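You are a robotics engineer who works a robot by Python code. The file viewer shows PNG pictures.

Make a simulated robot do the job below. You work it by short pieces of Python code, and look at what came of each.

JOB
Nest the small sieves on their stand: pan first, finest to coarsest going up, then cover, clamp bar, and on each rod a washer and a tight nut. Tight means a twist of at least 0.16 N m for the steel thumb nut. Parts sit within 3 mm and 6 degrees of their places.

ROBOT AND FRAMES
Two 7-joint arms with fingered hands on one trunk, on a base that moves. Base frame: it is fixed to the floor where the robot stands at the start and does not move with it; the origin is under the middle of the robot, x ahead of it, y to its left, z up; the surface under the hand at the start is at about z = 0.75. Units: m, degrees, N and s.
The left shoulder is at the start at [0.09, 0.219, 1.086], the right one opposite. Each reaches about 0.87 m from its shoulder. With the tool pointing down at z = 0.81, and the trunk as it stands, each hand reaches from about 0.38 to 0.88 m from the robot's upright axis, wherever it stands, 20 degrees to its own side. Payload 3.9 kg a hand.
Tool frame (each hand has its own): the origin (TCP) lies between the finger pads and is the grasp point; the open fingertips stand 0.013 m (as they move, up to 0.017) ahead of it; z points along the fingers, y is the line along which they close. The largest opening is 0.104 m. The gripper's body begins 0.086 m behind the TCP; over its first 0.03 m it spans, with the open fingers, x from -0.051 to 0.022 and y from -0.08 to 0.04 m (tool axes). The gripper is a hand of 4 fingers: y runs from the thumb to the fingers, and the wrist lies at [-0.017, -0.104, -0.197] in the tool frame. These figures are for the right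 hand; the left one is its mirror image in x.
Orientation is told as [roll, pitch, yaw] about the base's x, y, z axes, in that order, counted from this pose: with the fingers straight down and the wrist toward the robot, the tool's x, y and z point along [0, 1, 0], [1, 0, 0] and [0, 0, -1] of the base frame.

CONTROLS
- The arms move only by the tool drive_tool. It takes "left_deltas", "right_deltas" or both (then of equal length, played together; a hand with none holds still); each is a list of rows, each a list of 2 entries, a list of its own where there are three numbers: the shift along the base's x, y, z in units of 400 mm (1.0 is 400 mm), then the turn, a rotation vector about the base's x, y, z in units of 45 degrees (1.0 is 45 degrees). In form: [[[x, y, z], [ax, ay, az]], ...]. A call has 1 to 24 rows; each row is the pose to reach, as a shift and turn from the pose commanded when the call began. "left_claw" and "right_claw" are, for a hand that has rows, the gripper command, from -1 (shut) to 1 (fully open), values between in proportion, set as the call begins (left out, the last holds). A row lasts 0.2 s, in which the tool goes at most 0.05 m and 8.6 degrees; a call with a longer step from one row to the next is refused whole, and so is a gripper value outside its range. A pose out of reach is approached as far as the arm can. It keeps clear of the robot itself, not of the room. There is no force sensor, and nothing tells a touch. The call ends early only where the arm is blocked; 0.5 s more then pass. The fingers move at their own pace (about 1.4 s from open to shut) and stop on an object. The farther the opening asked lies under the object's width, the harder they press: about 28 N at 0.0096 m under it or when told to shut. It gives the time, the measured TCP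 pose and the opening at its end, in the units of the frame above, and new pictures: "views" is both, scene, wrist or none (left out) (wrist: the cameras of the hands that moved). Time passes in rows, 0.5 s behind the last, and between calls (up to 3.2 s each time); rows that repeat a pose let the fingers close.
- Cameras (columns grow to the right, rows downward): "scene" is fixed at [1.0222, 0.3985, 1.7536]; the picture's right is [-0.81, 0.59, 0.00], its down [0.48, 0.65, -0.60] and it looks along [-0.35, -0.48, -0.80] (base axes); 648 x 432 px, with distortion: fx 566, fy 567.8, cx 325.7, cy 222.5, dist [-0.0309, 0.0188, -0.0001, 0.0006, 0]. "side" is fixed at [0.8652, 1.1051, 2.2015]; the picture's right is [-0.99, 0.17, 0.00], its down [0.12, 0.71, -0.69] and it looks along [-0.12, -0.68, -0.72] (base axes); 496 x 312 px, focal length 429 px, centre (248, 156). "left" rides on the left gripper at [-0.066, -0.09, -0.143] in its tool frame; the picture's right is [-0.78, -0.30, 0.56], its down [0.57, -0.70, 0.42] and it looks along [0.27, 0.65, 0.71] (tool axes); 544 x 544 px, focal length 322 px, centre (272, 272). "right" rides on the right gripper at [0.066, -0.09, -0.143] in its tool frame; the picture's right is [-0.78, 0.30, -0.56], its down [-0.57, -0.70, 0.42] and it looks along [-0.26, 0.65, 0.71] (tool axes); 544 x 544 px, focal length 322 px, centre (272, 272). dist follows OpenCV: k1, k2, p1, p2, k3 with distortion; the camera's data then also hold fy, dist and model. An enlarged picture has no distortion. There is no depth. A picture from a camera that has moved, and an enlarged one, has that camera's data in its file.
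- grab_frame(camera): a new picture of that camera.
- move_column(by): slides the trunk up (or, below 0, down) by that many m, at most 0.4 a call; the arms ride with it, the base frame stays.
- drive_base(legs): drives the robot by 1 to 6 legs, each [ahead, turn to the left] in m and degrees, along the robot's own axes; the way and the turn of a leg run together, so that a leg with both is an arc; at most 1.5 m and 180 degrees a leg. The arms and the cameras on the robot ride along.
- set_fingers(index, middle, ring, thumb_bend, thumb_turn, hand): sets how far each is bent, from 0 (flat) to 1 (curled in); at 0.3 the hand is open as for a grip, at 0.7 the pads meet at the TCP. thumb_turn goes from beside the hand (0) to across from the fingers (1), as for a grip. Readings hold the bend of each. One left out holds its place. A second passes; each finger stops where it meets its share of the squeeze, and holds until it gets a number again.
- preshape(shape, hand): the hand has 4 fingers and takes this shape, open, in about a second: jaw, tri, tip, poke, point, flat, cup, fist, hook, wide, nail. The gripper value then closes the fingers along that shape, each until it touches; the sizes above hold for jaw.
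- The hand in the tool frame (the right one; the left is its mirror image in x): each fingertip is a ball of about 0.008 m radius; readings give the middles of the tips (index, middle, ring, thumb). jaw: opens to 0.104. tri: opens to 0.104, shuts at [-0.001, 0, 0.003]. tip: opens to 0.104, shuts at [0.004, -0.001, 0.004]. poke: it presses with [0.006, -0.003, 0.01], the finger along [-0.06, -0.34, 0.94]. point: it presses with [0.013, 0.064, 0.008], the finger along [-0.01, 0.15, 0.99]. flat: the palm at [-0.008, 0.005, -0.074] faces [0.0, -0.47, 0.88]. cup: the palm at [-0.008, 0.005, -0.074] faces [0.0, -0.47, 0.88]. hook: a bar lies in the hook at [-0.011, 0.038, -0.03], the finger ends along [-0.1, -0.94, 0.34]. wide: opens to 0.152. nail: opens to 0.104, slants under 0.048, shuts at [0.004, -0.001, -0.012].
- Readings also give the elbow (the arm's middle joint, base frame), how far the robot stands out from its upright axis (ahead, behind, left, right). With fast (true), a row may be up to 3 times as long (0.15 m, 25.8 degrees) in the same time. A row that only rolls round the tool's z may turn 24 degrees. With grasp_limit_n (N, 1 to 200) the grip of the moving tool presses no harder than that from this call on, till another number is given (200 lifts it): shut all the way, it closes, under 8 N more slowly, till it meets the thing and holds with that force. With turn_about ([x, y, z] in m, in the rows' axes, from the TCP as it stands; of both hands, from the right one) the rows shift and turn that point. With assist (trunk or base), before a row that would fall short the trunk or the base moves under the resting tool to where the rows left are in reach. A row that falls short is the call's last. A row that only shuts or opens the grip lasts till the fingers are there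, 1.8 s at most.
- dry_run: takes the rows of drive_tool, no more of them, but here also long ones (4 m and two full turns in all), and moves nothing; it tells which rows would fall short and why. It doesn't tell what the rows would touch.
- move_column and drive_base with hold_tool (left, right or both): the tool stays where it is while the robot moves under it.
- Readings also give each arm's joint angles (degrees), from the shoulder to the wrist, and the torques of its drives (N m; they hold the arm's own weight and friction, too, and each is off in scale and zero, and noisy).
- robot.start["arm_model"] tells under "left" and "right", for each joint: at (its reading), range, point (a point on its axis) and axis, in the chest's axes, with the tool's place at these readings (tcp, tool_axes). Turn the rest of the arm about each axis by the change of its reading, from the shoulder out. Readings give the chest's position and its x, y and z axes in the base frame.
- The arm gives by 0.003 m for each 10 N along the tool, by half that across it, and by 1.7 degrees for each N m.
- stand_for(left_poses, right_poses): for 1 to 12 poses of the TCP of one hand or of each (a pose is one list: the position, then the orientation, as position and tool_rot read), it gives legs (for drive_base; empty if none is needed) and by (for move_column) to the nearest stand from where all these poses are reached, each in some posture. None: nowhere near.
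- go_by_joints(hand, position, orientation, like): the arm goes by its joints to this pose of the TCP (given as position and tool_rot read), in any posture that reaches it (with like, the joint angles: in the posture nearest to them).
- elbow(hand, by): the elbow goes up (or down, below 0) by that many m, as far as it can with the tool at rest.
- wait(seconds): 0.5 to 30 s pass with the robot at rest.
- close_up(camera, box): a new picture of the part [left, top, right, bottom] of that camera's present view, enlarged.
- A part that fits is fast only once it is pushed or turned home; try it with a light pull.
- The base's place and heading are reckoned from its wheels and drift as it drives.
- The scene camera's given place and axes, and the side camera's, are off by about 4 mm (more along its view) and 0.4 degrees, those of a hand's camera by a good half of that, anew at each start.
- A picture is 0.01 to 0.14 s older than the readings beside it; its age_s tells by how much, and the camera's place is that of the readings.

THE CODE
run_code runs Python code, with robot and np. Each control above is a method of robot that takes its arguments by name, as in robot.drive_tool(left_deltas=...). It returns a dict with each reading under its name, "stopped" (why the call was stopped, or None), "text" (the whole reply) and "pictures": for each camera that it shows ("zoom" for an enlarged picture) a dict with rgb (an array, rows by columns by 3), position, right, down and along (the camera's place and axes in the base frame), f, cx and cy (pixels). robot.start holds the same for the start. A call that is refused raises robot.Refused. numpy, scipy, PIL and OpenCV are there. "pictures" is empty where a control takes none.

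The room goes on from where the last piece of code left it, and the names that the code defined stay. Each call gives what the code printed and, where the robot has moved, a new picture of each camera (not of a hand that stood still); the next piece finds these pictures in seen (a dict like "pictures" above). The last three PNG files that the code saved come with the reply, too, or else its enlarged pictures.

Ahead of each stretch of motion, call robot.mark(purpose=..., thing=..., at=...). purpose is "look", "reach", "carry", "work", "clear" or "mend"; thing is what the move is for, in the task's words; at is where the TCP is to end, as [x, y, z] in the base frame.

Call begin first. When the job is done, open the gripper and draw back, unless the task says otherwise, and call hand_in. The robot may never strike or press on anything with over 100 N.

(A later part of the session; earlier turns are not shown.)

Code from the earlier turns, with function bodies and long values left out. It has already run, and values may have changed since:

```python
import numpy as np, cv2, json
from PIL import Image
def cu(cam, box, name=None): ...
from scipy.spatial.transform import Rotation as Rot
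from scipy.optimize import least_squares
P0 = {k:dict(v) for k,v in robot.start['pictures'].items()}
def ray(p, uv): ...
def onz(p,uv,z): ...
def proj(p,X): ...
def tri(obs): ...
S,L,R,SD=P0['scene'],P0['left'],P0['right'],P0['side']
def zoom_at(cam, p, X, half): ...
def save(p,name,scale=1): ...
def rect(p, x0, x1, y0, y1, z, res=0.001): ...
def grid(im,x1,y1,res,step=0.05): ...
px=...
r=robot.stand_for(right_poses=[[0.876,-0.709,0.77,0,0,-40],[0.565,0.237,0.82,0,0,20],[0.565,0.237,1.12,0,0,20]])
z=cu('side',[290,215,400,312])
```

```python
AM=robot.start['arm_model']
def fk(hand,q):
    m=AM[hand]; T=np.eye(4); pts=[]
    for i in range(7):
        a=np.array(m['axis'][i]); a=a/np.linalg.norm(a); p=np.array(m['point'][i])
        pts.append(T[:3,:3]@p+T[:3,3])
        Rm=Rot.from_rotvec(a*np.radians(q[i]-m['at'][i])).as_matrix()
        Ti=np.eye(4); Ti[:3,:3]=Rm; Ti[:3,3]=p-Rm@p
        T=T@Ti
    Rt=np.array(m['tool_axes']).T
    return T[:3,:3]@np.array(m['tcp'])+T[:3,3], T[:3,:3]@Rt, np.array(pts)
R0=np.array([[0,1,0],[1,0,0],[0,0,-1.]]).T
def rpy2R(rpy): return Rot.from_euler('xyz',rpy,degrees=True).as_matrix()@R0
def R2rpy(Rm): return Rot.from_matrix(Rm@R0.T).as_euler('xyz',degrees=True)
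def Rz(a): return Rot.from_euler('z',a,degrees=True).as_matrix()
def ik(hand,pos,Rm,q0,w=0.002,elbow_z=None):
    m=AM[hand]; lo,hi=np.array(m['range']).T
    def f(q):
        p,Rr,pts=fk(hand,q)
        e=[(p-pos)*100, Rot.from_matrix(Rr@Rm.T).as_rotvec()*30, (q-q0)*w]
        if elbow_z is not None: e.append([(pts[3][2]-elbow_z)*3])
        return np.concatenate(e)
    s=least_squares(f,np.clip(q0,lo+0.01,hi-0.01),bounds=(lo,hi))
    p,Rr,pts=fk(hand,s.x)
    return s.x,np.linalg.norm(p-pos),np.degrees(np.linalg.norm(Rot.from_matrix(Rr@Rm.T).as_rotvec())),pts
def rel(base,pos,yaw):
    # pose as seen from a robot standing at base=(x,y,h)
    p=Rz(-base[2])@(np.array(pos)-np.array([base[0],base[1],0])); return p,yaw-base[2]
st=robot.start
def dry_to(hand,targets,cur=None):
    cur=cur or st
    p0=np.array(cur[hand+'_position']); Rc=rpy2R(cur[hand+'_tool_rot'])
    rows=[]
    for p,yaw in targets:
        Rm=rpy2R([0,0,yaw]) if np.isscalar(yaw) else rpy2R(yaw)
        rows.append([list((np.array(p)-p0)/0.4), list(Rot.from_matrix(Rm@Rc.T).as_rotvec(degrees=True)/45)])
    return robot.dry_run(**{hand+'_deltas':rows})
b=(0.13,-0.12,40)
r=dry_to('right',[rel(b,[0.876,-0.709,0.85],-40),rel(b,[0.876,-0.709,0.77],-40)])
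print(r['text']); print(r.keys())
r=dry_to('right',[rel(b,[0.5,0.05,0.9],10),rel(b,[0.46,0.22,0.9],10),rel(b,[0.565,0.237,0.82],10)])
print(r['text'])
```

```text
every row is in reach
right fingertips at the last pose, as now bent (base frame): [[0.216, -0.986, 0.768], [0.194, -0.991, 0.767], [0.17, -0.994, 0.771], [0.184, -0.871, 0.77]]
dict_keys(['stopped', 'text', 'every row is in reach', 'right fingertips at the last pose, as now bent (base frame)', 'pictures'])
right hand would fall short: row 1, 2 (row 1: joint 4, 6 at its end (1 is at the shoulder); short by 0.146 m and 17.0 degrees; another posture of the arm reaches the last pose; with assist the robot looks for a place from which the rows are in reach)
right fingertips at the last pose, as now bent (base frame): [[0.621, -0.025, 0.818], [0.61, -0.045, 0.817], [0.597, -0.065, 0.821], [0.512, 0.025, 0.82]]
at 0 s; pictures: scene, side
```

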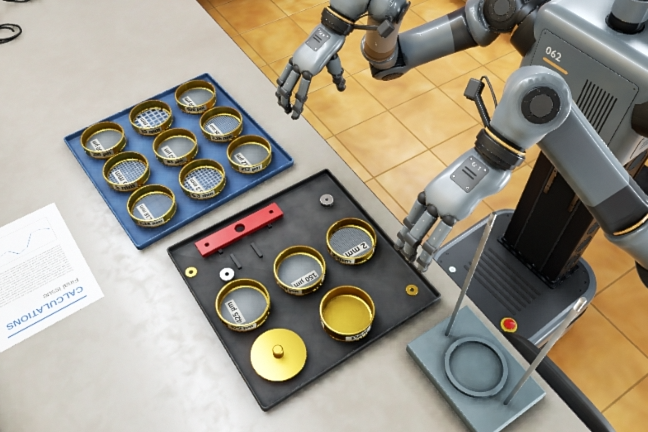

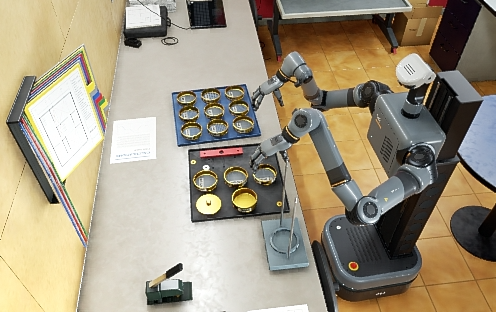

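```python
import time
lo_r,hi_r=np.array(AM['right']['range']).T
qR0=np.array(AM['right']['at'])
def segdist(a,b,c,d):
    t=np.linspace(0,1,15)[:,None]; P=a+(b-a)*t
    u=d-c; s=np.clip((P-c)@u/(u@u),0,1)[:,None]
    return np.linalg.norm(P-(c+s*u),axis=1).min()
def best_post(hand,base,cz,pos,yaw,q0=None):
    lo,hi=np.array(AM[hand]['range']).T
    p,y=rel(base,pos,yaw); p=p-np.array([0,0,cz]); Rm=rpy2R([0,0,y])
    q0=np.array(AM[hand]['at']) if q0 is None else q0
    def f(q):
        pp,Rr,pts=fk(hand,q)
        m=np.minimum(q-lo,hi-q)
        return np.concatenate([(pp-p)*300,Rot.from_matrix(Rr@Rm.T).as_rotvec()*60,np.maximum(0,25-m)*0.01,(q-q0)*0.0005])
    s=least_squares(f,np.clip(q0,lo+1,hi-1),bounds=(lo,hi),max_nfev=40)
    pp,Rr,pts=fk(hand,s.x)
    W=(Rz(base[2])@pts.T).T+np.array([base[0],base[1],cz])
    return s.x,np.linalg.norm(pp-p),np.minimum(s.x-lo,hi-s.x).min(),W
t=time.time()
for base in [(0.13,-0.12,20),(0.13,-0.12,35),(0.13,-0.18,35),(0.13,-0.18,50),(0.13,-0.24,35)]:
  for cz in (1.07,1.2):
    print(base,cz)
    for nm,pos,yaw in [('300',[0.876,-0.709,0.772],-35),('5',[0.874,-0.58,0.772],-30),('2mm',[0.576,-0.118,0.772],20),('pre lo',[0.45,0.2,0.86],10),('st lo',[0.565,0.237,0.80],5),('pre hi',[0.45,0.2,1.12],10),('st hi',[0.565,0.237,1.12],5)]:
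        q,e,m,W=best_post('right',base,cz,pos,yaw)
        print('   %-7s err %.3f marg %4.1f'%(nm,e,m),np.round(q),'elbow',np.round(W[3],2),'rod %.3f'%segdist(W[3],W[5],np.array([.56,.159,.77]),np.array([.56,.159,1.147])))
print(time.time()-t)
```

```text
(0.13, -0.12, 20) 1.07
   300     err 0.000 marg 39.0 [ 27.  61.   5.  41.  36. -56.  23.] elbow [ 0.48 -0.49  0.97] rod 0.655
   5       err 0.000 marg 45.0 [ 15.  49.  13.  72.  23. -70.  34.] elbow [ 0.44 -0.48  0.9 ] rod 0.648
   2mm     err 0.000 marg  4.7 [-10.  12. -30. 139. -12. -92.  26.] elbow [ 0.26 -0.36  0.78] rod 0.337
   pre lo  err 0.000 marg 20.5 [101.  12. -88. 108.  64. -94. 129.] elbow [ 0.53 -0.13  1.13] rod 0.177
   st lo   err 0.000 marg 24.3 [ 85.   7. -86.  84.  48. -91. 113.] elbow [ 0.53 -0.13  1.04] rod 0.087
   pre hi  err 0.000 marg 22.3 [137.  25. -79.  97. 102. -93. 109.] elbow [ 0.44 -0.17  1.31] rod 0.263
   st hi   err 0.000 marg 15.0 [ 122.   16.  -74.   74.   83. -100.   97.] elbow [ 0.48 -0.13  1.24] rod 0.180
(0.13, -0.12, 20) 1.2
   300     err 0.010 marg 18.9 [ 39.  62. -69.  21.  90. -26.  30.] elbow [ 0.5  -0.46  1.1 ] rod 0.621
   5       err 0.000 marg 52.8 [ 17.  44.   4.  55.  20. -51.  37.] elbow [ 0.44 -0.45  1.01] rod 0.624
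   2mm     err 0.000 marg 20.0 [-15.  27. -37. 124. -12. -68.  44.] elbow [ 0.26 -0.43  0.94] rod 0.337
   pre lo  err 0.000 marg 18.2 [ 75.   4. -93.  98.  38. -97. 124.] elbow [ 0.51 -0.14  1.12] rod 0.182
   st lo   err 0.000 marg 21.3 [ 72.  -2. -94.  68.  37. -81. 114.] elbow [ 0.49 -0.12  1.1 ] rod 0.093
   pre hi  err 0.000 marg 24.4 [123.  20. -83. 108.  86. -91. 122.] elbow [ 0.49 -0.15  1.38] rod 0.263
   st hi   err 0.000 marg 21.4 [111.  16. -81.  87.  75. -94. 108.] elbow [ 0.52 -0.14  1.32] rod 0.192
(0.13, -0.12, 35) 1.07
   300     err 0.000 marg 39.9 [  7.  61.  44.  42.  26. -59.  12.] elbow [ 0.5  -0.45  0.95] rod 0.612
   5       err 0.000 marg 44.3 [ -6.  49.  38.  77.  24. -71.  29.] elbow [ 0.45 -0.45  0.89] rod 0.621
   2mm     err 0.007 marg  0.0 [-25. -23. -15. 144. -29. -85.  -3.] elbow [ 0.18 -0.2   0.82] rod 0.326
   pre lo  err 0.000 marg 18.0 [100.  29. -91. 121.  67. -97. 138.] elbow [ 0.57 -0.09  1.15] rod 0.156
   st lo   err 0.000 marg 20.7 [ 82.  28. -88. 101.  51. -94. 123.] elbow [ 0.59 -0.11  1.06] rod 0.073
   pre hi  err 0.000 marg 24.1 [143.  41. -91. 109. 109. -91. 115.] elbow [ 0.47 -0.17  1.34] rod 0.262
   st hi   err 0.000 marg 24.2 [133.  38. -96.  92. 100. -91. 105.] elbow [ 0.5  -0.14  1.31] rod 0.192
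(0.13, -0.12, 35) 1.2
   300     err 0.008 marg 18.6 [ 13.  70. -37.  21.  91. -27.  20.] elbow [ 0.52 -0.44  1.1 ] rod 0.597
   5       err 0.000 marg 59.9 [ -6.  47.  24.  62.  25. -50.  35.] elbow [ 0.44 -0.44  1.01] rod 0.614
   2mm     err 0.000 marg 13.3 [-35.  14. -20. 131. -17. -62.  34.] elbow [ 0.22 -0.39  0.95] rod 0.337
   pre lo  err 0.000 marg  7.1 [  59.   19.  -85.  109.   28. -108.  123.] elbow [ 0.55 -0.12  1.06] rod 0.170
   st lo   err 0.000 marg 23.9 [ 59.  18. -83.  85.  27. -91. 115.] elbow [ 0.54 -0.12  1.06] rod 0.083
   pre hi  err 0.000 marg 24.0 [124.  37. -89. 120.  91. -91. 130.] elbow [ 0.53 -0.13  1.4 ] rod 0.261
   st hi   err 0.000 marg 13.5 [ 102.   36.  -79.  103.   73. -102.  115.] elbow [ 0.58 -0.12  1.31] rod 0.184
(0.13, -0.18, 35) 1.07
   300     err 0.000 marg 47.8 [  1.  52.  44.  62.  21. -67.  22.] elbow [ 0.48 -0.5   0.91] rod 0.668
   5       err 0.000 marg 40.2 [ -6.  46.  33.  86.  21. -75.  37.] elbow [ 0.44 -0.5   0.88] rod 0.673
   2mm     err 0.000 marg  3.1 [-19.   0. -25. 141. -25. -91.  23.] elbow [ 0.25 -0.35  0.79] rod 0.337
   pre lo  err 0.000 marg 10.8 [  89.   18.  -82.  105.   58. -104.  128.] elbow [ 0.55 -0.12  1.08] rod 0.168
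   st lo   err 0.000 marg 23.4 [ 84.  17. -87.  84.  52. -92. 118.] elbow [ 0.55 -0.12  1.05] rod 0.081
   pre hi  err 0.000 marg 19.8 [136.  30. -87.  94. 103. -95. 112.] elbow [ 0.47 -0.17  1.31] rod 0.259
   st hi   err 0.000 marg 21.2 [129.  25. -92.  74.  96. -94. 100.] elbow [ 0.48 -0.14  1.28] rod 0.188
(0.13, -0.18, 35) 1.2
   300     err 0.000 marg 41.7 [  0.  54.  21.  44.  33. -44.  31.] elbow [ 0.48 -0.5   1.04] rod 0.669
   5       err 0.000 marg 59.3 [ -6.  43.  22.  71.  18. -56.  43.] elbow [ 0.43 -0.49  1.  ] rod 0.664
   2mm     err 0.000 marg 17.5 [-20.  31. -33. 127. -17. -70.  57.] elbow [ 0.32 -0.48  0.95] rod 0.337
   pre lo  err 0.000 marg 24.3 [ 86.  12. -99.  97.  52. -91. 135.] elbow [ 0.54 -0.11  1.18] rod 0.170
   st lo   err 0.000 marg 30.2 [ 68.   7. -89.  68.  36. -84. 116.] elbow [ 0.52 -0.12  1.09] rod 0.088
   pre hi  err 0.000 marg 22.4 [121.  27. -88. 105.  88. -93. 125.] elbow [ 0.51 -0.14  1.38] rod 0.260
   st hi   err 0.000 marg 10.8 [  99.   22.  -73.   85.   65. -104.  108.] elbow [ 0.55 -0.13  1.27] rod 0.178
(0.13, -0.18, 50) 1.07
   300     err 0.000 marg 45.8 [-20.  52.  64.  59.  29. -64.  18.] elbow [ 0.49 -0.48  0.92] rod 0.643
   5       err 0.000 marg 40.6 [-19.  39.  57.  86.  21. -74.  28.] elbow [ 0.45 -0.46  0.87] rod 0.626
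   2mm     err 0.016 marg  0.0 [-27. -23. -11. 144. -36. -84.   8.] elbow [ 0.2  -0.25  0.82] rod 0.309
   pre lo  err 0.000 marg 23.6 [ 107.   39. -100.  120.   75.  -91.  143.] elbow [ 0.57 -0.08  1.19] rod 0.153
   st lo   err 0.000 marg  7.5 [  60.   33.  -66.   99.   34. -107.  113.] elbow [ 0.59 -0.12  0.97] rod 0.074
   pre hi  err 0.000 marg 20.0 [141.  47. -98. 107. 108. -95. 118.] elbow [ 0.5  -0.16  1.33] rod 0.257
   st hi   err 0.000 marg 14.1 [ 124.   48.  -92.   93.   92. -101.  108.] elbow [ 0.55 -0.13  1.28] rod 0.180
(0.13, -0.18, 50) 1.2
   300     err 0.000 marg 35.9 [-19.  56.  39.  38.  43. -40.  23.] elbow [ 0.5  -0.47  1.06] rod 0.632
   5       err 0.000 marg 42.2 [-24.  40.  41.  72.  23. -53.  39.] elbow [ 0.44 -0.47  1.  ] rod 0.637
   2mm     err 0.000 marg 11.3 [-40.  26. -19. 133. -20. -64.  58.] elbow [ 0.31 -0.47  0.99] rod 0.337
   pre lo  err 0.000 marg  7.6 [  17.   -6.  -45.   95.  -30. -107.   80.] elbow [ 0.37 -0.16  0.93] rod 0.209
   st lo   err 0.000 marg 18.2 [ 35.  12. -51.  79.  -2. -97.  97.] elbow [ 0.48 -0.14  0.98] rod 0.095
   pre hi  err 0.000 marg 24.3 [126.  45. -98. 119.  94. -91. 133.] elbow [ 0.54 -0.12  1.41] rod 0.260
   st hi   err 0.000 marg 14.1 [ 103.   48.  -85.  104.   77. -101.  119.] elbow [ 0.59 -0.12  1.32] rod 0.185
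(0.13, -0.24, 35) 1.07
   300     err 0.000 marg 43.1 [ -3.  48.  39.  75.  20. -72.  32.] elbow [ 0.46 -0.56  0.89] rod 0.730
   5       err 0.000 marg 36.3 [ -5.  45.  27.  92.  18. -79.  45.] elbow [ 0.44 -0.56  0.87] rod 0.710
   2mm     err 0.000 marg  8.1 [ -2.  23. -35. 136. -13. -99.  51.] elbow [ 0.38 -0.45  0.8 ] rod 0.337
   pre lo  err 0.000 marg 16.7 [ 95.   9. -84.  88.  61. -98. 123.] elbow [ 0.52 -0.14  1.09] rod 0.182
   st lo   err 0.000 marg 25.4 [ 84.   2. -83.  60.  50. -89. 109.] elbow [ 0.5  -0.14  1.04] rod 0.092
   pre hi  err 0.000 marg 16.5 [131.  17. -84.  75.  96. -99. 106.] elbow [ 0.45 -0.17  1.28] rod 0.257
   st hi   err 0.000 marg 20.5 [127.   6. -91.  44.  94. -94.  89.] elbow [ 0.43 -0.13  1.23] rod 0.186
(0.13, -0.24, 35) 1.2
   300     err 0.000 marg 57.4 [ -5.  49.  22.  59.  23. -51.  42.] elbow [ 0.45 -0.56  1.02] rod 0.732
   5       err 0.000 marg 55.1 [ -6.  42.  16.  78.  14. -60.  52.] elbow [ 0.43 -0.55  0.99] rod 0.704
   2mm     err 0.000 marg 23.5 [ -7.  31. -42. 121. -15. -77.  65.] elbow [ 0.38 -0.5   0.94] rod 0.337
   pre lo  err 0.000 marg 24.2 [ 81.   2. -93.  79.  49. -91. 125.] elbow [ 0.5  -0.14  1.14] rod 0.186
   st lo   err 0.000 marg 12.5 [  79.  -11. -102.   39.   57.  -71.  111.] elbow [ 0.44 -0.12  1.12] rod 0.100
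   pre hi  err 0.000 marg 23.6 [121.  16. -89.  88.  88. -91. 119.] elbow [ 0.48 -0.16  1.36] rod 0.263
   st hi   err 0.000 marg 17.3 [105.   9. -78.  63.  67. -98. 102.] elbow [ 0.5  -0.14  1.28] rod 0.186
15.243831634521484
at 0 s; pictures: none, as the robot has not moved
```

```python
t=time.time()
for base in [(0.13,-0.32,0),(0.13,-0.38,-15),(0.11,-0.36,-30),(0.11,-0.34,-45),(0.13,-0.44,-15)]:
  for cz in (1.07,1.2):
    print(base,cz)
    for nm,pos,yaw in [('300',[0.876,-0.709,0.772],-52),('5',[0.874,-0.58,0.772],-40),('10',[0.746,-0.713,0.772],-45),('212',[0.615,-0.457,0.772],-50),('2mm',[0.576,-0.118,0.772],20),('pre lo',[0.45,0.2,0.86],10),('st lo',[0.565,0.237,0.80],5),('pre hi',[0.45,0.2,1.12],10),('st hi',[0.565,0.237,1.12],5)]:
        q,e,m,W=best_post('left',base,cz,pos,yaw)
        print('   %-7s err %.3f marg %4.1f'%(nm,e,m),np.round(q),'elbow',np.round(W[3],2),'rod %.3f'%segdist(W[3],W[5],np.array([.56,.159,.77]),np.array([.56,.159,1.147])))
print(time.time()-t)
```

```text
0.19 1.23] rod 0.132
   pre hi  err 0.000 marg  9.1 [-39.  57.  69. 135.  82. -90.  15.] elbow [0.07 0.15 1.11] rod 0.277
   st hi   err 0.000 marg 24.6 [-12.  68.  45. 113.  74. -90.   8.] elbow [0.18 0.18 1.11] rod 0.212
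(0.13, -0.38, -15) 1.07
   300     err 0.037 marg 18.9 [ 85.  -2. -87.  21.  90. -32.   7.] elbow [ 0.5  -0.37  1.03] rod 0.531
   5       err 0.000 marg 36.8 [ 69.  14. -55.  45.  52. -51.  18.] elbow [ 0.53 -0.28  0.99] rod 0.436
   10      err 0.000 marg 32.5 [ 81.   9. -84.  57.  60. -47.  46.] elbow [ 0.53 -0.32  1.03] rod 0.476
   212     err 0.000 marg 15.9 [ 25.  44. -46. 128.  31. -73.  33.] elbow [ 0.44 -0.05  0.88] rod 0.243
   2mm     err 0.011 marg  0.0 [-23. 147. -32. 144.  -1. -34. 162.] elbow [ 0.38 -0.03  1.28] rod 0.268
   pre lo  err 0.020 marg  0.0 [ -8. 147. -93. 119.  74.  49.  48.] elbow [ 0.32 -0.01  1.3 ] rod 0.226
   st lo   err 0.000 marg 10.9 [  65.  136. -109.  100.  141.  -22.  -36.] elbow [0.23 0.07 1.2 ] rod 0.132
   pre hi  err 0.000 marg  8.3 [ -52.   61.  103.  110.   92. -107.    4.] elbow [0.15 0.09 1.04] rod 0.276
   st hi   err 0.000 marg 14.5 [ -41.   78.   87.   89.   85. -100.   -4.] elbow [0.24 0.11 1.07] rod 0.196
(0.13, -0.38, -15) 1.2
   300     err 0.068 marg 18.3 [  75.   -5. -108.   21.   89.  -16.   21.] elbow [ 0.48 -0.36  1.11] rod 0.524
   5       err 0.012 marg 18.9 [ 73.   3. -96.  21.  90. -25.  15.] elbow [ 0.51 -0.33  1.1 ] rod 0.489
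   10      err 0.002 marg 10.5 [  77.  -13. -112.   21.   89.  -27.   34.] elbow [ 0.46 -0.39  1.1 ] rod 0.556
   212     err 0.000 marg 30.8 [ 24.  45. -61. 113.  20. -52.  39.] elbow [ 0.43 -0.05  1.01] rod 0.244
   2mm     err 0.000 marg 13.0 [ -8.  91. -52. 131.  -3. -59. 120.] elbow [0.33 0.1  1.18] rod 0.229
   pre lo  err 0.000 marg 13.2 [  23.  134. -108.  120.   93.   26.   18.] elbow [0.27 0.05 1.37] rod 0.219
   st lo   err 0.000 marg 34.1 [-24. 113. -54.  94.  86.  23.  33.] elbow [0.34 0.08 1.28] rod 0.132
   pre hi  err 0.000 marg 18.3 [-46.  43.  87. 123.  83. -97.  -2.] elbow [0.12 0.05 1.09] rod 0.277
   st hi   err 0.000 marg 24.5 [-37.  61.  73. 102.  78. -91.  -6.] elbow [0.21 0.1  1.12] rod 0.207
(0.11, -0.36, -30) 1.07
   300     err 0.017 marg 18.9 [ 81.  13. -81.  21.  90. -37.   3.] elbow [ 0.52 -0.39  1.03] rod 0.550
   5       err 0.000 marg 52.2 [ 53.  29. -37.  61.  40. -60.  20.] elbow [ 0.55 -0.26  0.95] rod 0.419
   10      err 0.000 marg 49.0 [ 64.  26. -63.  69.  43. -58.  45.] elbow [ 0.55 -0.3   0.98] rod 0.461
   212     err 0.000 marg  9.1 [ 17.  67. -40. 135.  33. -63.  47.] elbow [ 0.48 -0.02  0.95] rod 0.199
   2mm     err 0.016 marg  0.0 [ -8. 147. -63. 144. -15. -29. 172.] elbow [ 0.4  -0.06  1.3 ] rod 0.273
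   pre lo  err 0.000 marg  2.3 [-33. 145. -97. 124.  93.  66.  42.] elbow [ 0.44 -0.07  1.27] rod 0.190
   st lo   err 0.000 marg 14.8 [ -8. 132. -96. 103.  83.  44.  49.] elbow [ 0.41 -0.    1.24] rod 0.117
   pre hi  err 0.000 marg  3.8 [ -59.   48.  115.  109.   90. -111.    0.] elbow [0.18 0.08 1.03] rod 0.272
   st hi   err 0.000 marg  8.0 [ -51.   67.  104.   88.   79. -107.   -8.] elbow [0.28 0.09 1.05] rod 0.184
(0.11, -0.36, -30) 1.2
   300     err 0.044 marg 18.9 [ 71.  10. -96.  21.  90. -20.  13.] elbow [ 0.51 -0.38  1.1 ] rod 0.541
   5       err 0.000 marg 35.6 [ 55.  22. -52.  38.  48. -38.  18.] elbow [ 0.53 -0.3   1.07] rod 0.459
   10      err 0.000 marg 40.6 [ 63.  18. -80.  50.  45. -38.  51.] elbow [ 0.53 -0.33  1.08] rod 0.494
   212     err 0.000 marg 25.5 [ 14.  59. -53. 118.  16. -49.  50.] elbow [ 0.46 -0.04  1.04] rod 0.220
   2mm     err 0.000 marg 12.1 [-30. 106. -43. 132.  -8. -55. 147.] elbow [0.42 0.05 1.26] rod 0.204
   pre lo  err 0.000 marg 13.6 [  27.  133. -132.  117.   93.   40.   23.] elbow [0.35 0.03 1.36] rod 0.215
   st lo   err 0.000 marg 34.7 [   6.  112. -106.   93.   95.   39.   35.] elbow [0.42 0.04 1.28] rod 0.116
   pre hi  err 0.000 marg 13.8 [ -51.   30.  101.  121.   82. -101.   -6.] elbow [0.15 0.03 1.07] rod 0.277
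   st hi   err 0.000 marg 19.1 [-45.  49.  90. 101.  75. -96. -10.] elbow [0.24 0.07 1.1 ] rod 0.199
(0.11, -0.34, -45) 1.07
   300     err 0.000 marg 38.8 [ 61.  30. -37.  41.  51. -53.   7.] elbow [ 0.57 -0.37  0.98] rod 0.534
   5       err 0.000 marg 51.6 [ 36.  46. -24.  77.  39. -63.  25.] elbow [ 0.58 -0.24  0.93] rod 0.397
   10      err 0.000 marg 47.0 [ 44.  36. -40.  83.  31. -68.  42.] elbow [ 0.57 -0.3   0.92] rod 0.460
   212     err 0.000 marg  2.3 [ -5.  98. -28. 142.  28. -45.  73.] elbow [ 0.53 -0.04  1.09] rod 0.201
   2mm     err 0.021 marg  0.0 [  22.  147. -113.  144.  -33.  -32.  172.] elbow [ 0.4  -0.05  1.28] rod 0.269
   pre lo  err 0.000 marg 13.7 [ -10.  132. -133.  118.   90.   72.   41.] elbow [ 0.47 -0.07  1.25] rod 0.176
   st lo   err 0.000 marg 23.2 [  -5.  122. -124.   99.   93.   62.   49.] elbow [ 0.49 -0.04  1.2 ] rod 0.091
   pre hi  err 0.000 marg  0.0 [ -66.   34.  126.  104.   89. -115.   -6.] elbow [0.21 0.05 1.02] rod 0.266
   st hi   err 0.000 marg  2.4 [ -59.   55.  120.   85.   74. -113.  -14.] elbow [0.32 0.07 1.05] rod 0.169
(0.11, -0.34, -45) 1.2
   300     err 0.014 marg 18.9 [ 66.  24. -82.  21.  90. -26.   5.] elbow [ 0.54 -0.41  1.1 ] rod 0.568
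   5       err 0.000 marg 59.1 [ 35.  40. -36.  61.  38. -45.  27.] elbow [ 0.56 -0.26  1.03] rod 0.416
   10      err 0.000 marg 55.0 [ 42.  32. -51.  67.  27. -49.  47.] elbow [ 0.55 -0.31  1.03] rod 0.470
   212     err 0.000 marg 20.0 [  9.  81. -59. 124.   4. -40.  81.] elbow [ 0.54 -0.06  1.14] rod 0.221
   2mm     err 0.000 marg  1.7 [  31.  116. -125.  133.  -24.  -54.  170.] elbow [ 0.5  -0.03  1.3 ] rod 0.234
   pre lo  err 0.041 marg  0.0 [  38.  147. -147.  112.  -58.  -20.  172.] elbow [ 0.37 -0.02  1.39] rod 0.161
   st lo   err 0.000 marg 27.7 [  -6.  102. -119.   88.  108.   60.   41.] elbow [ 0.5  -0.01  1.23] rod 0.085
   pre hi  err 0.000 marg 11.8 [ -41.  135. -125.  116.   88.   93.   54.] elbow [ 0.51 -0.11  1.38] rod 0.256
   st hi   err 0.000 marg 13.5 [ -51.   37.  106.   98.   72. -101.  -17.] elbow [0.28 0.04 1.09] rod 0.188
(0.13, -0.44, -15) 1.07
   300     err 0.015 marg 18.9 [ 83.   2. -79.  21.  90. -38.  -3.] elbow [ 0.51 -0.41  1.03] rod 0.572
   5       err 0.000 marg 47.4 [ 61.  24. -51.  61.  50. -55.  18.] elbow [ 0.54 -0.27  0.97] rod 0.430
   10      err 0.000 marg 47.6 [ 86.  25. -95.  76.  61. -41.  57.] elbow [ 0.56 -0.31  1.07] rod 0.473
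   212     err 0.000 marg  9.6 [ 20.  58. -42. 134.  37. -65.  32.] elbow [ 0.42 -0.05  0.92] rod 0.253
   2mm     err 0.000 marg  0.0 [ -1. 138. -59. 144.  -2. -33. 146.] elbow [ 0.33 -0.04  1.27] rod 0.297
   pre lo  err 0.015 marg  0.0 [  49.  147. -102.   98.  164.  -34.  -54.] elbow [ 0.2  -0.02  1.25] rod 0.202
   st lo   err 0.000 marg 10.8 [-55.  65.  49.  87.  94. -51. -21.] elbow [0.17 0.04 1.03] rod 0.132
   pre hi  err 0.000 marg  8.5 [ -51.   66.  102.   96.   87. -106.   -6.] elbow [0.17 0.04 1.05] rod 0.274
   st hi   err 0.000 marg 17.2 [-44.  85.  87.  71.  85. -98. -15.] elbow [0.26 0.05 1.1 ] rod 0.193
(0.13, -0.44, -15) 1.2
   300     err 0.042 marg 18.9 [ 73.  -1. -94.  21.  90. -21.   5.] elbow [ 0.5 -0.4  1.1] rod 0.565
   5       err 0.000 marg 33.3 [ 62.  13. -65.  35.  60. -35.  12.] elbow [ 0.52 -0.32  1.08] rod 0.485
   10      err 0.000 marg 34.9 [ 69.  12. -92.  55.  49. -35.  52.] elbow [ 0.52 -0.34  1.1 ] rod 0.502
   212     err 0.000 marg 25.4 [ 18.  55. -57. 119.  22. -48.  36.] elbow [ 0.41 -0.06  1.03] rod 0.268
   2mm     err 0.000 marg 17.1 [-17. 101. -48. 127.  -6. -47. 129.] elbow [0.33 0.04 1.23] rod 0.257
   pre lo  err 0.000 marg 20.7 [  2. 126. -97. 107.  86.  37.  33.] elbow [0.32 0.   1.35] rod 0.219
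   st lo   err 0.000 marg 24.1 [-42.  63.  28.  76.  95. -40. -30.] elbow [0.2  0.03 1.12] rod 0.132
   pre hi  err 0.000 marg 19.1 [-45.  48.  87. 109.  81. -96. -10.] elbow [0.14 0.01 1.1 ] rod 0.277
   st hi   err 0.000 marg 24.5 [-33.  67.  73.  86.  78. -91. -16.] elbow [0.23 0.04 1.14] rod 0.203
18.976476430892944
at 0 s; pictures: none, as the robot has not moved
```

```python
def dry_cycle(base,dz,wps):
    T=[]
    for p,y in wps:
        pp,yy=rel(base,p,y); T.append((pp-np.array([0,0,dz]),yy))
    r=dry_to('right',T); return r['text'].split('\n')[0]
C=np.array([0.565,0.237])
def place_wps(z,yaw=5):
    return [([0.48,0.0,z+0.03],25),([0.45,0.12,z+0.03],20),([0.46,0.21,z+0.03],12),([C[0],C[1],z+0.03],yaw),([C[0],C[1],z],yaw),([C[0],C[1],z+0.05],yaw),([0.45,0.21,z+0.05],12),([0.47,0.05,z+0.05],20)]
def pick_wps(x,y,yaw): return [([x,y,0.85],yaw),([x,y,0.772],yaw),([x,y,0.85],yaw)]
for base in [(0.12,-0.19,30),(0.12,-0.19,40),(0.12,-0.19,50)]:
    print(base)
    print(' pan ',dry_cycle(base,0.13,pick_wps(0.684,0.009,30)+place_wps(0.80)+pick_wps(0.745,-0.585,-35)+place_wps(0.83)))
    print(' 300 ',dry_cycle(base,0.13,pick_wps(0.876,-0.709,-35)+place_wps(0.90)+pick_wps(0.836,-0.124,20)))
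    print(' 1.18',dry_cycle(base,0.13,pick_wps(0.87,-0.453,-10)+place_wps(0.98)+pick_wps(0.576,-0.118,30)))
    print(' 5   ',dry_cycle(base,0.26,pick_wps(0.874,-0.58,-20)+place_wps(1.05)+pick_wps(0.742,-0.455,0)))
    print(' 10  ',dry_cycle(base,0.26,pick_wps(0.746,-0.713,-35)+place_wps(1.11)+pick_wps(0.834,0.0,30)))
```

```text
(0.12, -0.19, 30)
 pan  every row is in reach
 300  every row is in reach
 1.18 right hand would fall short: row 4, 5, 6, 7, 8, 9, 10, 11, 12 (row 4: the arm would meet the robot's body; short by 0.043 m and 2.0 degrees; another posture of the arm reaches the last pose; with assist the robot looks for a place from which the rows are in reach)
 5    every row is in reach
 10   right hand would fall short: row 4, 5, 6, 7, 10, 11, 12 (row 4: the arm would meet the robot's body; short by 0.371 m and 28.0 degrees; another posture of the arm reaches the last pose; with assist the robot looks for a place from which the rows are in reach)
(0.12, -0.19, 40)
 pan  every row is in reach
 300  right hand would fall short: row 4, 5, 6, 7, 11 (row 4: the arm would meet the robot's body; short by 0.335 m and 24.0 degrees; another posture of the arm reaches the last pose; with assist the robot looks for a place from which the rows are in reach)
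 1.18 right hand would fall short: row 4, 5, 6, 7, 8, 9, 10, 11, 12 (row 4: the arm would meet the robot's body; short by 0.204 m and 12.0 degrees; another posture of the arm reaches the last pose; with assist the robot looks for a place from which the rows are in reach)
 5    right hand would fall short: row 10, 11, 12 (row 10: the arm would meet the robot's body; short by 0.02 m and 1.0 degrees; another posture of the arm reaches the last pose; with assist the robot looks for a place from which the rows are in reach)
 10   right hand would fall short: row 4, 5, 6, 7, 8, 9, 10, 11, 12 (row 4: joint 4 at its end (1 is at the shoulder); short by 0.428 m and 31.0 degrees; another posture of the arm reaches the last pose; with assist the robot looks for a place from which the rows are in reach)
(0.12, -0.19, 50)
 pan  right hand would fall short: row 12, 13, 14, 15 (row 12: the arm would meet the robot's body; short by 0.448 m and 35.0 degrees; another posture of the arm reaches the last pose; with assist the robot looks for a place from which the rows are in reach)
 300  right hand would fall short: row 4, 5, 6, 7, 8, 9, 10, 11, 12 (row 4: the arm would meet the robot's body; short by 0.392 m and 29.0 degrees; another posture of the arm reaches the last pose; with assist the robot looks for a place from which the rows are in reach)
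 1.18 right hand would fall short: row 4, 5, 6, 7, 10, 11, 12 (row 4: the arm would meet the robot's body; short by 0.311 m and 17.0 degrees; another posture of the arm reaches the last pose; with assist the robot looks for a place from which the rows are in reach)
 5    right hand would fall short: row 4, 5, 6, 7, 10, 11, 12 (row 4: the arm would meet the robot's body; short by 0.29 m and 18.0 degrees; another posture of the arm reaches the last pose; with assist the robot looks for a place from which the rows are in reach)
 10   right hand would fall short: row 4, 5, 6, 7, 8, 9, 10, 11, 12 (row 4: joint 1, 4 at its end (1 is at the shoulder); short by 0.438 m and 33.0 degrees; another posture of the arm reaches the last pose; with assist the robot looks for a place from which the rows are in reach)
at 0 s; pictures: scene, side
```

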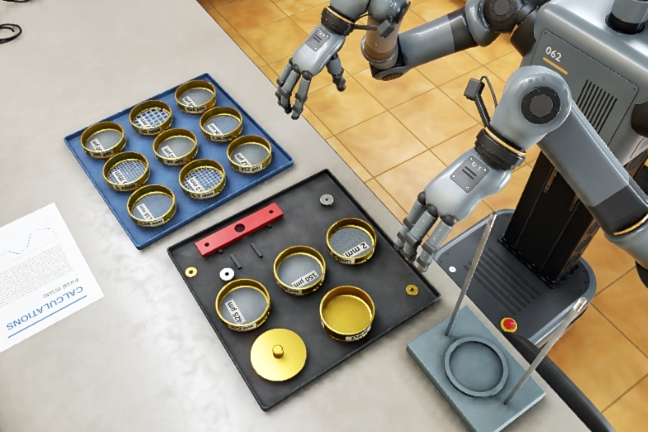

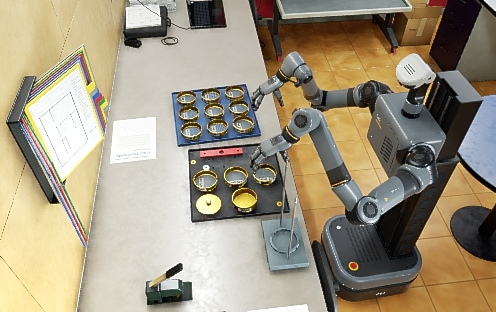

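```python
def place_wps(z,yaw=5):
    return [([0.64,0.0,z+0.03],40),([0.45,0.12,z+0.03],25),([0.46,0.21,z+0.03],12),([C[0],C[1],z+0.03],yaw),([C[0],C[1],z],yaw),([C[0],C[1],z+0.05],yaw),([0.45,0.21,z+0.05],12),([0.46,0.10,z+0.05],25),([0.64,-0.02,z+0.03],40)]
via=[([0.78,-0.28,0.88],5)]
for base in [(0.12,-0.17,20),(0.12,-0.19,30),(0.12,-0.19,40),(0.12,-0.22,35)]:
    print(base)
    print(' pan ',dry_cycle(base,0.13,pick_wps(0.684,0.009,30)+place_wps(0.80)+via+pick_wps(0.745,-0.585,-35)))
    print(' 300 ',dry_cycle(base,0.13,pick_wps(0.876,-0.709,-35)+via+place_wps(0.90)+pick_wps(0.836,-0.124,20)))
    print(' 1.18',dry_cycle(base,0.13,pick_wps(0.87,-0.453,-10)+via+place_wps(0.98)+pick_wps(0.576,-0.118,30)))
    print(' 5   ',dry_cycle(base,0.26,pick_wps(0.874,-0.58,-20)+via+place_wps(1.05)+via+pick_wps(0.742,-0.455,0)))
    print(' 10  ',dry_cycle(base,0.26,pick_wps(0.746,-0.713,-35)+via+place_wps(1.11)+pick_wps(0.834,0.0,30)))
```

```text
(0.12, -0.17, 20)
 pan  right hand would fall short: row 8 (row 8: the arm would meet the robot's body; short by 0.018 m and 0.0 degrees; another posture of the arm reaches the last pose; with assist the robot looks for a place from which the rows are in reach)
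 300  every row is in reach
 1.18 right hand would fall short: row 7, 8, 10, 11, 12 (row 7: the arm would meet the other arm; short by 0.044 m and 6.0 degrees; another posture of the arm reaches the last pose; with assist the robot looks for a place from which the rows are in reach)
 5    right hand would fall short: row 2 (row 2: the arm is stretched; short by 0.018 m and 0.0 degrees; another posture of the arm reaches the last pose; with assist the robot looks for a place from which the rows are in reach)
 10   right hand would fall short: row 7, 8, 10, 11, 12, 15 (row 7: the arm would meet the other arm; short by 0.044 m and 6.0 degrees; another posture of the arm reaches the last pose; with assist the robot looks for a place from which the rows are in reach)
(0.12, -0.19, 30)
 pan  every row is in reach
 300  every row is in reach
 1.18 right hand would fall short: row 11, 12 (row 11: the arm would meet the other arm; short by 0.057 m and 3.0 degrees; another posture of the arm reaches the last pose; with assist the robot looks for a place from which the rows are in reach)
 5    every row is in reach
 10   right hand would fall short: row 11, 12 (row 11: the arm would meet the other arm; short by 0.057 m and 3.0 degrees; another posture of the arm reaches the last pose; with assist the robot looks for a place from which the rows are in reach)
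(0.12, -0.19, 40)
 pan  every row is in reach
 300  every row is in reach
 1.18 right hand would fall short: row 8, 10 (row 8: the arm would meet the other arm; short by 0.015 m and 1.0 degrees; another posture of the arm reaches the last pose; with assist the robot looks for a place from which the rows are in reach)
 5    every row is in reach
 10   right hand would fall short: row 8, 10 (row 8: the arm would meet the other arm; short by 0.015 m and 1.0 degrees; another posture of the arm reaches the last pose; with assist the robot looks for a place from which the rows are in reach)
(0.12, -0.22, 35)
 pan  every row is in reach
 300  every row is in reach
 1.18 right hand would fall short: row 8, 10, 11 (row 8: the arm would meet the other arm; short by 0.012 m and 1.0 degrees; another posture of the arm reaches the last pose; with assist the robot looks for a place from which the rows are in reach)
 5    every row is in reach
 10   right hand would fall short: row 8, 10, 11 (row 8: the arm would meet the other arm; short by 0.012 m and 1.0 degrees; another posture of the arm reaches the last pose; with assist the robot looks for a place from which the rows are in reach)
at 0 s; pictures: scene, side
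```

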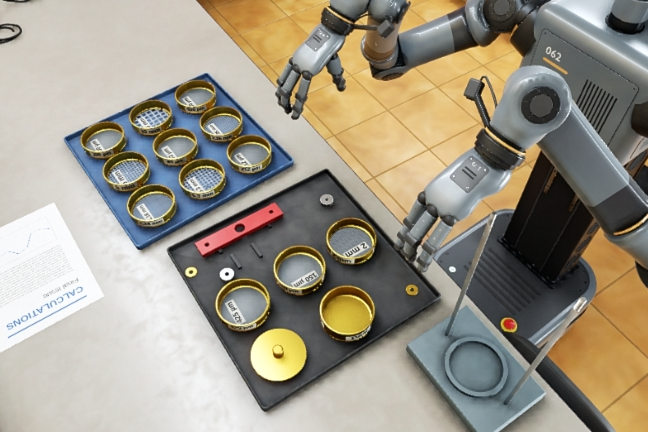

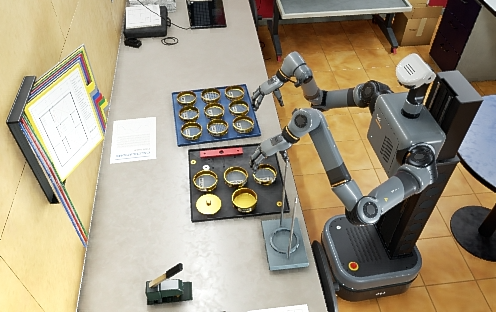

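```python
names=['pan','63','150','212','300','425','600','1.18','2','3.35','5','6.3','10']
SV={k:onz(S,uv,0.785) for k,uv in px.items()}
SV['pan']=onz(S,px['pan'],0.792)
def vis(p,X,m=5):
    uv=proj(p,X)[0]; H,W=p['rgb'].shape[:2]
    d=(np.array(X)-p['position'])@p['along']
    return d>0.03 and m<uv[0]<W-m and m<uv[1]<H-m
def zoom3(cam,p,X,size):
    # enlarged picture that covers +-size m round X
    d=(np.array(X)-p['position'])@p['along']; H,W=p['rgb'].shape[:2]
    uv=proj(p,X)[0]; off=np.hypot((uv[0]-p['cx'])/p['f'],(uv[1]-p['cy'])/p['f'])
    half=size/d*p['f']*np.sqrt(1+off**2)*max(1,W/H)
    half=max(half,W/12)
    q=zoom_at(cam,p,X,min(half,W/2)); q=dict(q); q['cam']=cam
    return q
Z0={}
for k in names:
    for cam in ('scene','side','right','left'):
        if vis(P0[cam],SV[k]): Z0[(k,cam)]=zoom3(cam,P0[cam],SV[k]-[0,0,0.01],0.068)
print(list(Z0.keys()))
def sheet(ims,name,w=300,cols=5):
    T=[]
    for im in ims:
        h=int(im.shape[0]*w/im.shape[1]); t=np.zeros((w,w,3),np.uint8); t[:min(h,w)]=cv2.resize(im,(w,h),interpolation=cv2.INTER_AREA)[:w]; T.append(t)
    while len(T)%cols: T.append(np.zeros((w,w,3),np.uint8))
    Image.fromarray(np.vstack([np.hstack(T[i:i+cols]) for i in range(0,len(T),cols)])).save(name)
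sheet([Z0[k]['rgb'] for k in Z0 if k[1] in('right','left')],'a.png')
z=cu('right',[0,215,91,306]); save(z,'b.png',1.5)
z=cu('left',[405,275,505,375]); save(z,'c.png',1.5)
```

```text
[('pan', 'scene'), ('pan', 'side'), ('pan', 'left'), ('63', 'scene'), ('63', 'side'), ('63', 'right'), ('150', 'scene'), ('150', 'side'), ('150', 'right'), ('150', 'left'), ('212', 'scene'), ('212', 'side'), ('212', 'right'), ('300', 'scene'), ('300', 'side'), ('300', 'right'), ('425', 'scene'), ('425', 'side'), ('425', 'right'), ('425', 'left'), ('600', 'scene'), ('600', 'side'), ('600', 'right'), ('1.18', 'scene'), ('1.18', 'side'), ('1.18', 'right'), ('2', 'scene'), ('2', 'side'), ('2', 'right'), ('3.35', 'scene'), ('3.35', 'side'), ('3.35', 'right'), ('5', 'scene'), ('5', 'side'), ('5', 'right'), ('6.3', 'scene'), ('6.3', 'side'), ('6.3', 'right'), ('10', 'scene'), ('10', 'side'), ('10', 'right')]
at 0 s; pictures: a.png, b.png, c.png
```

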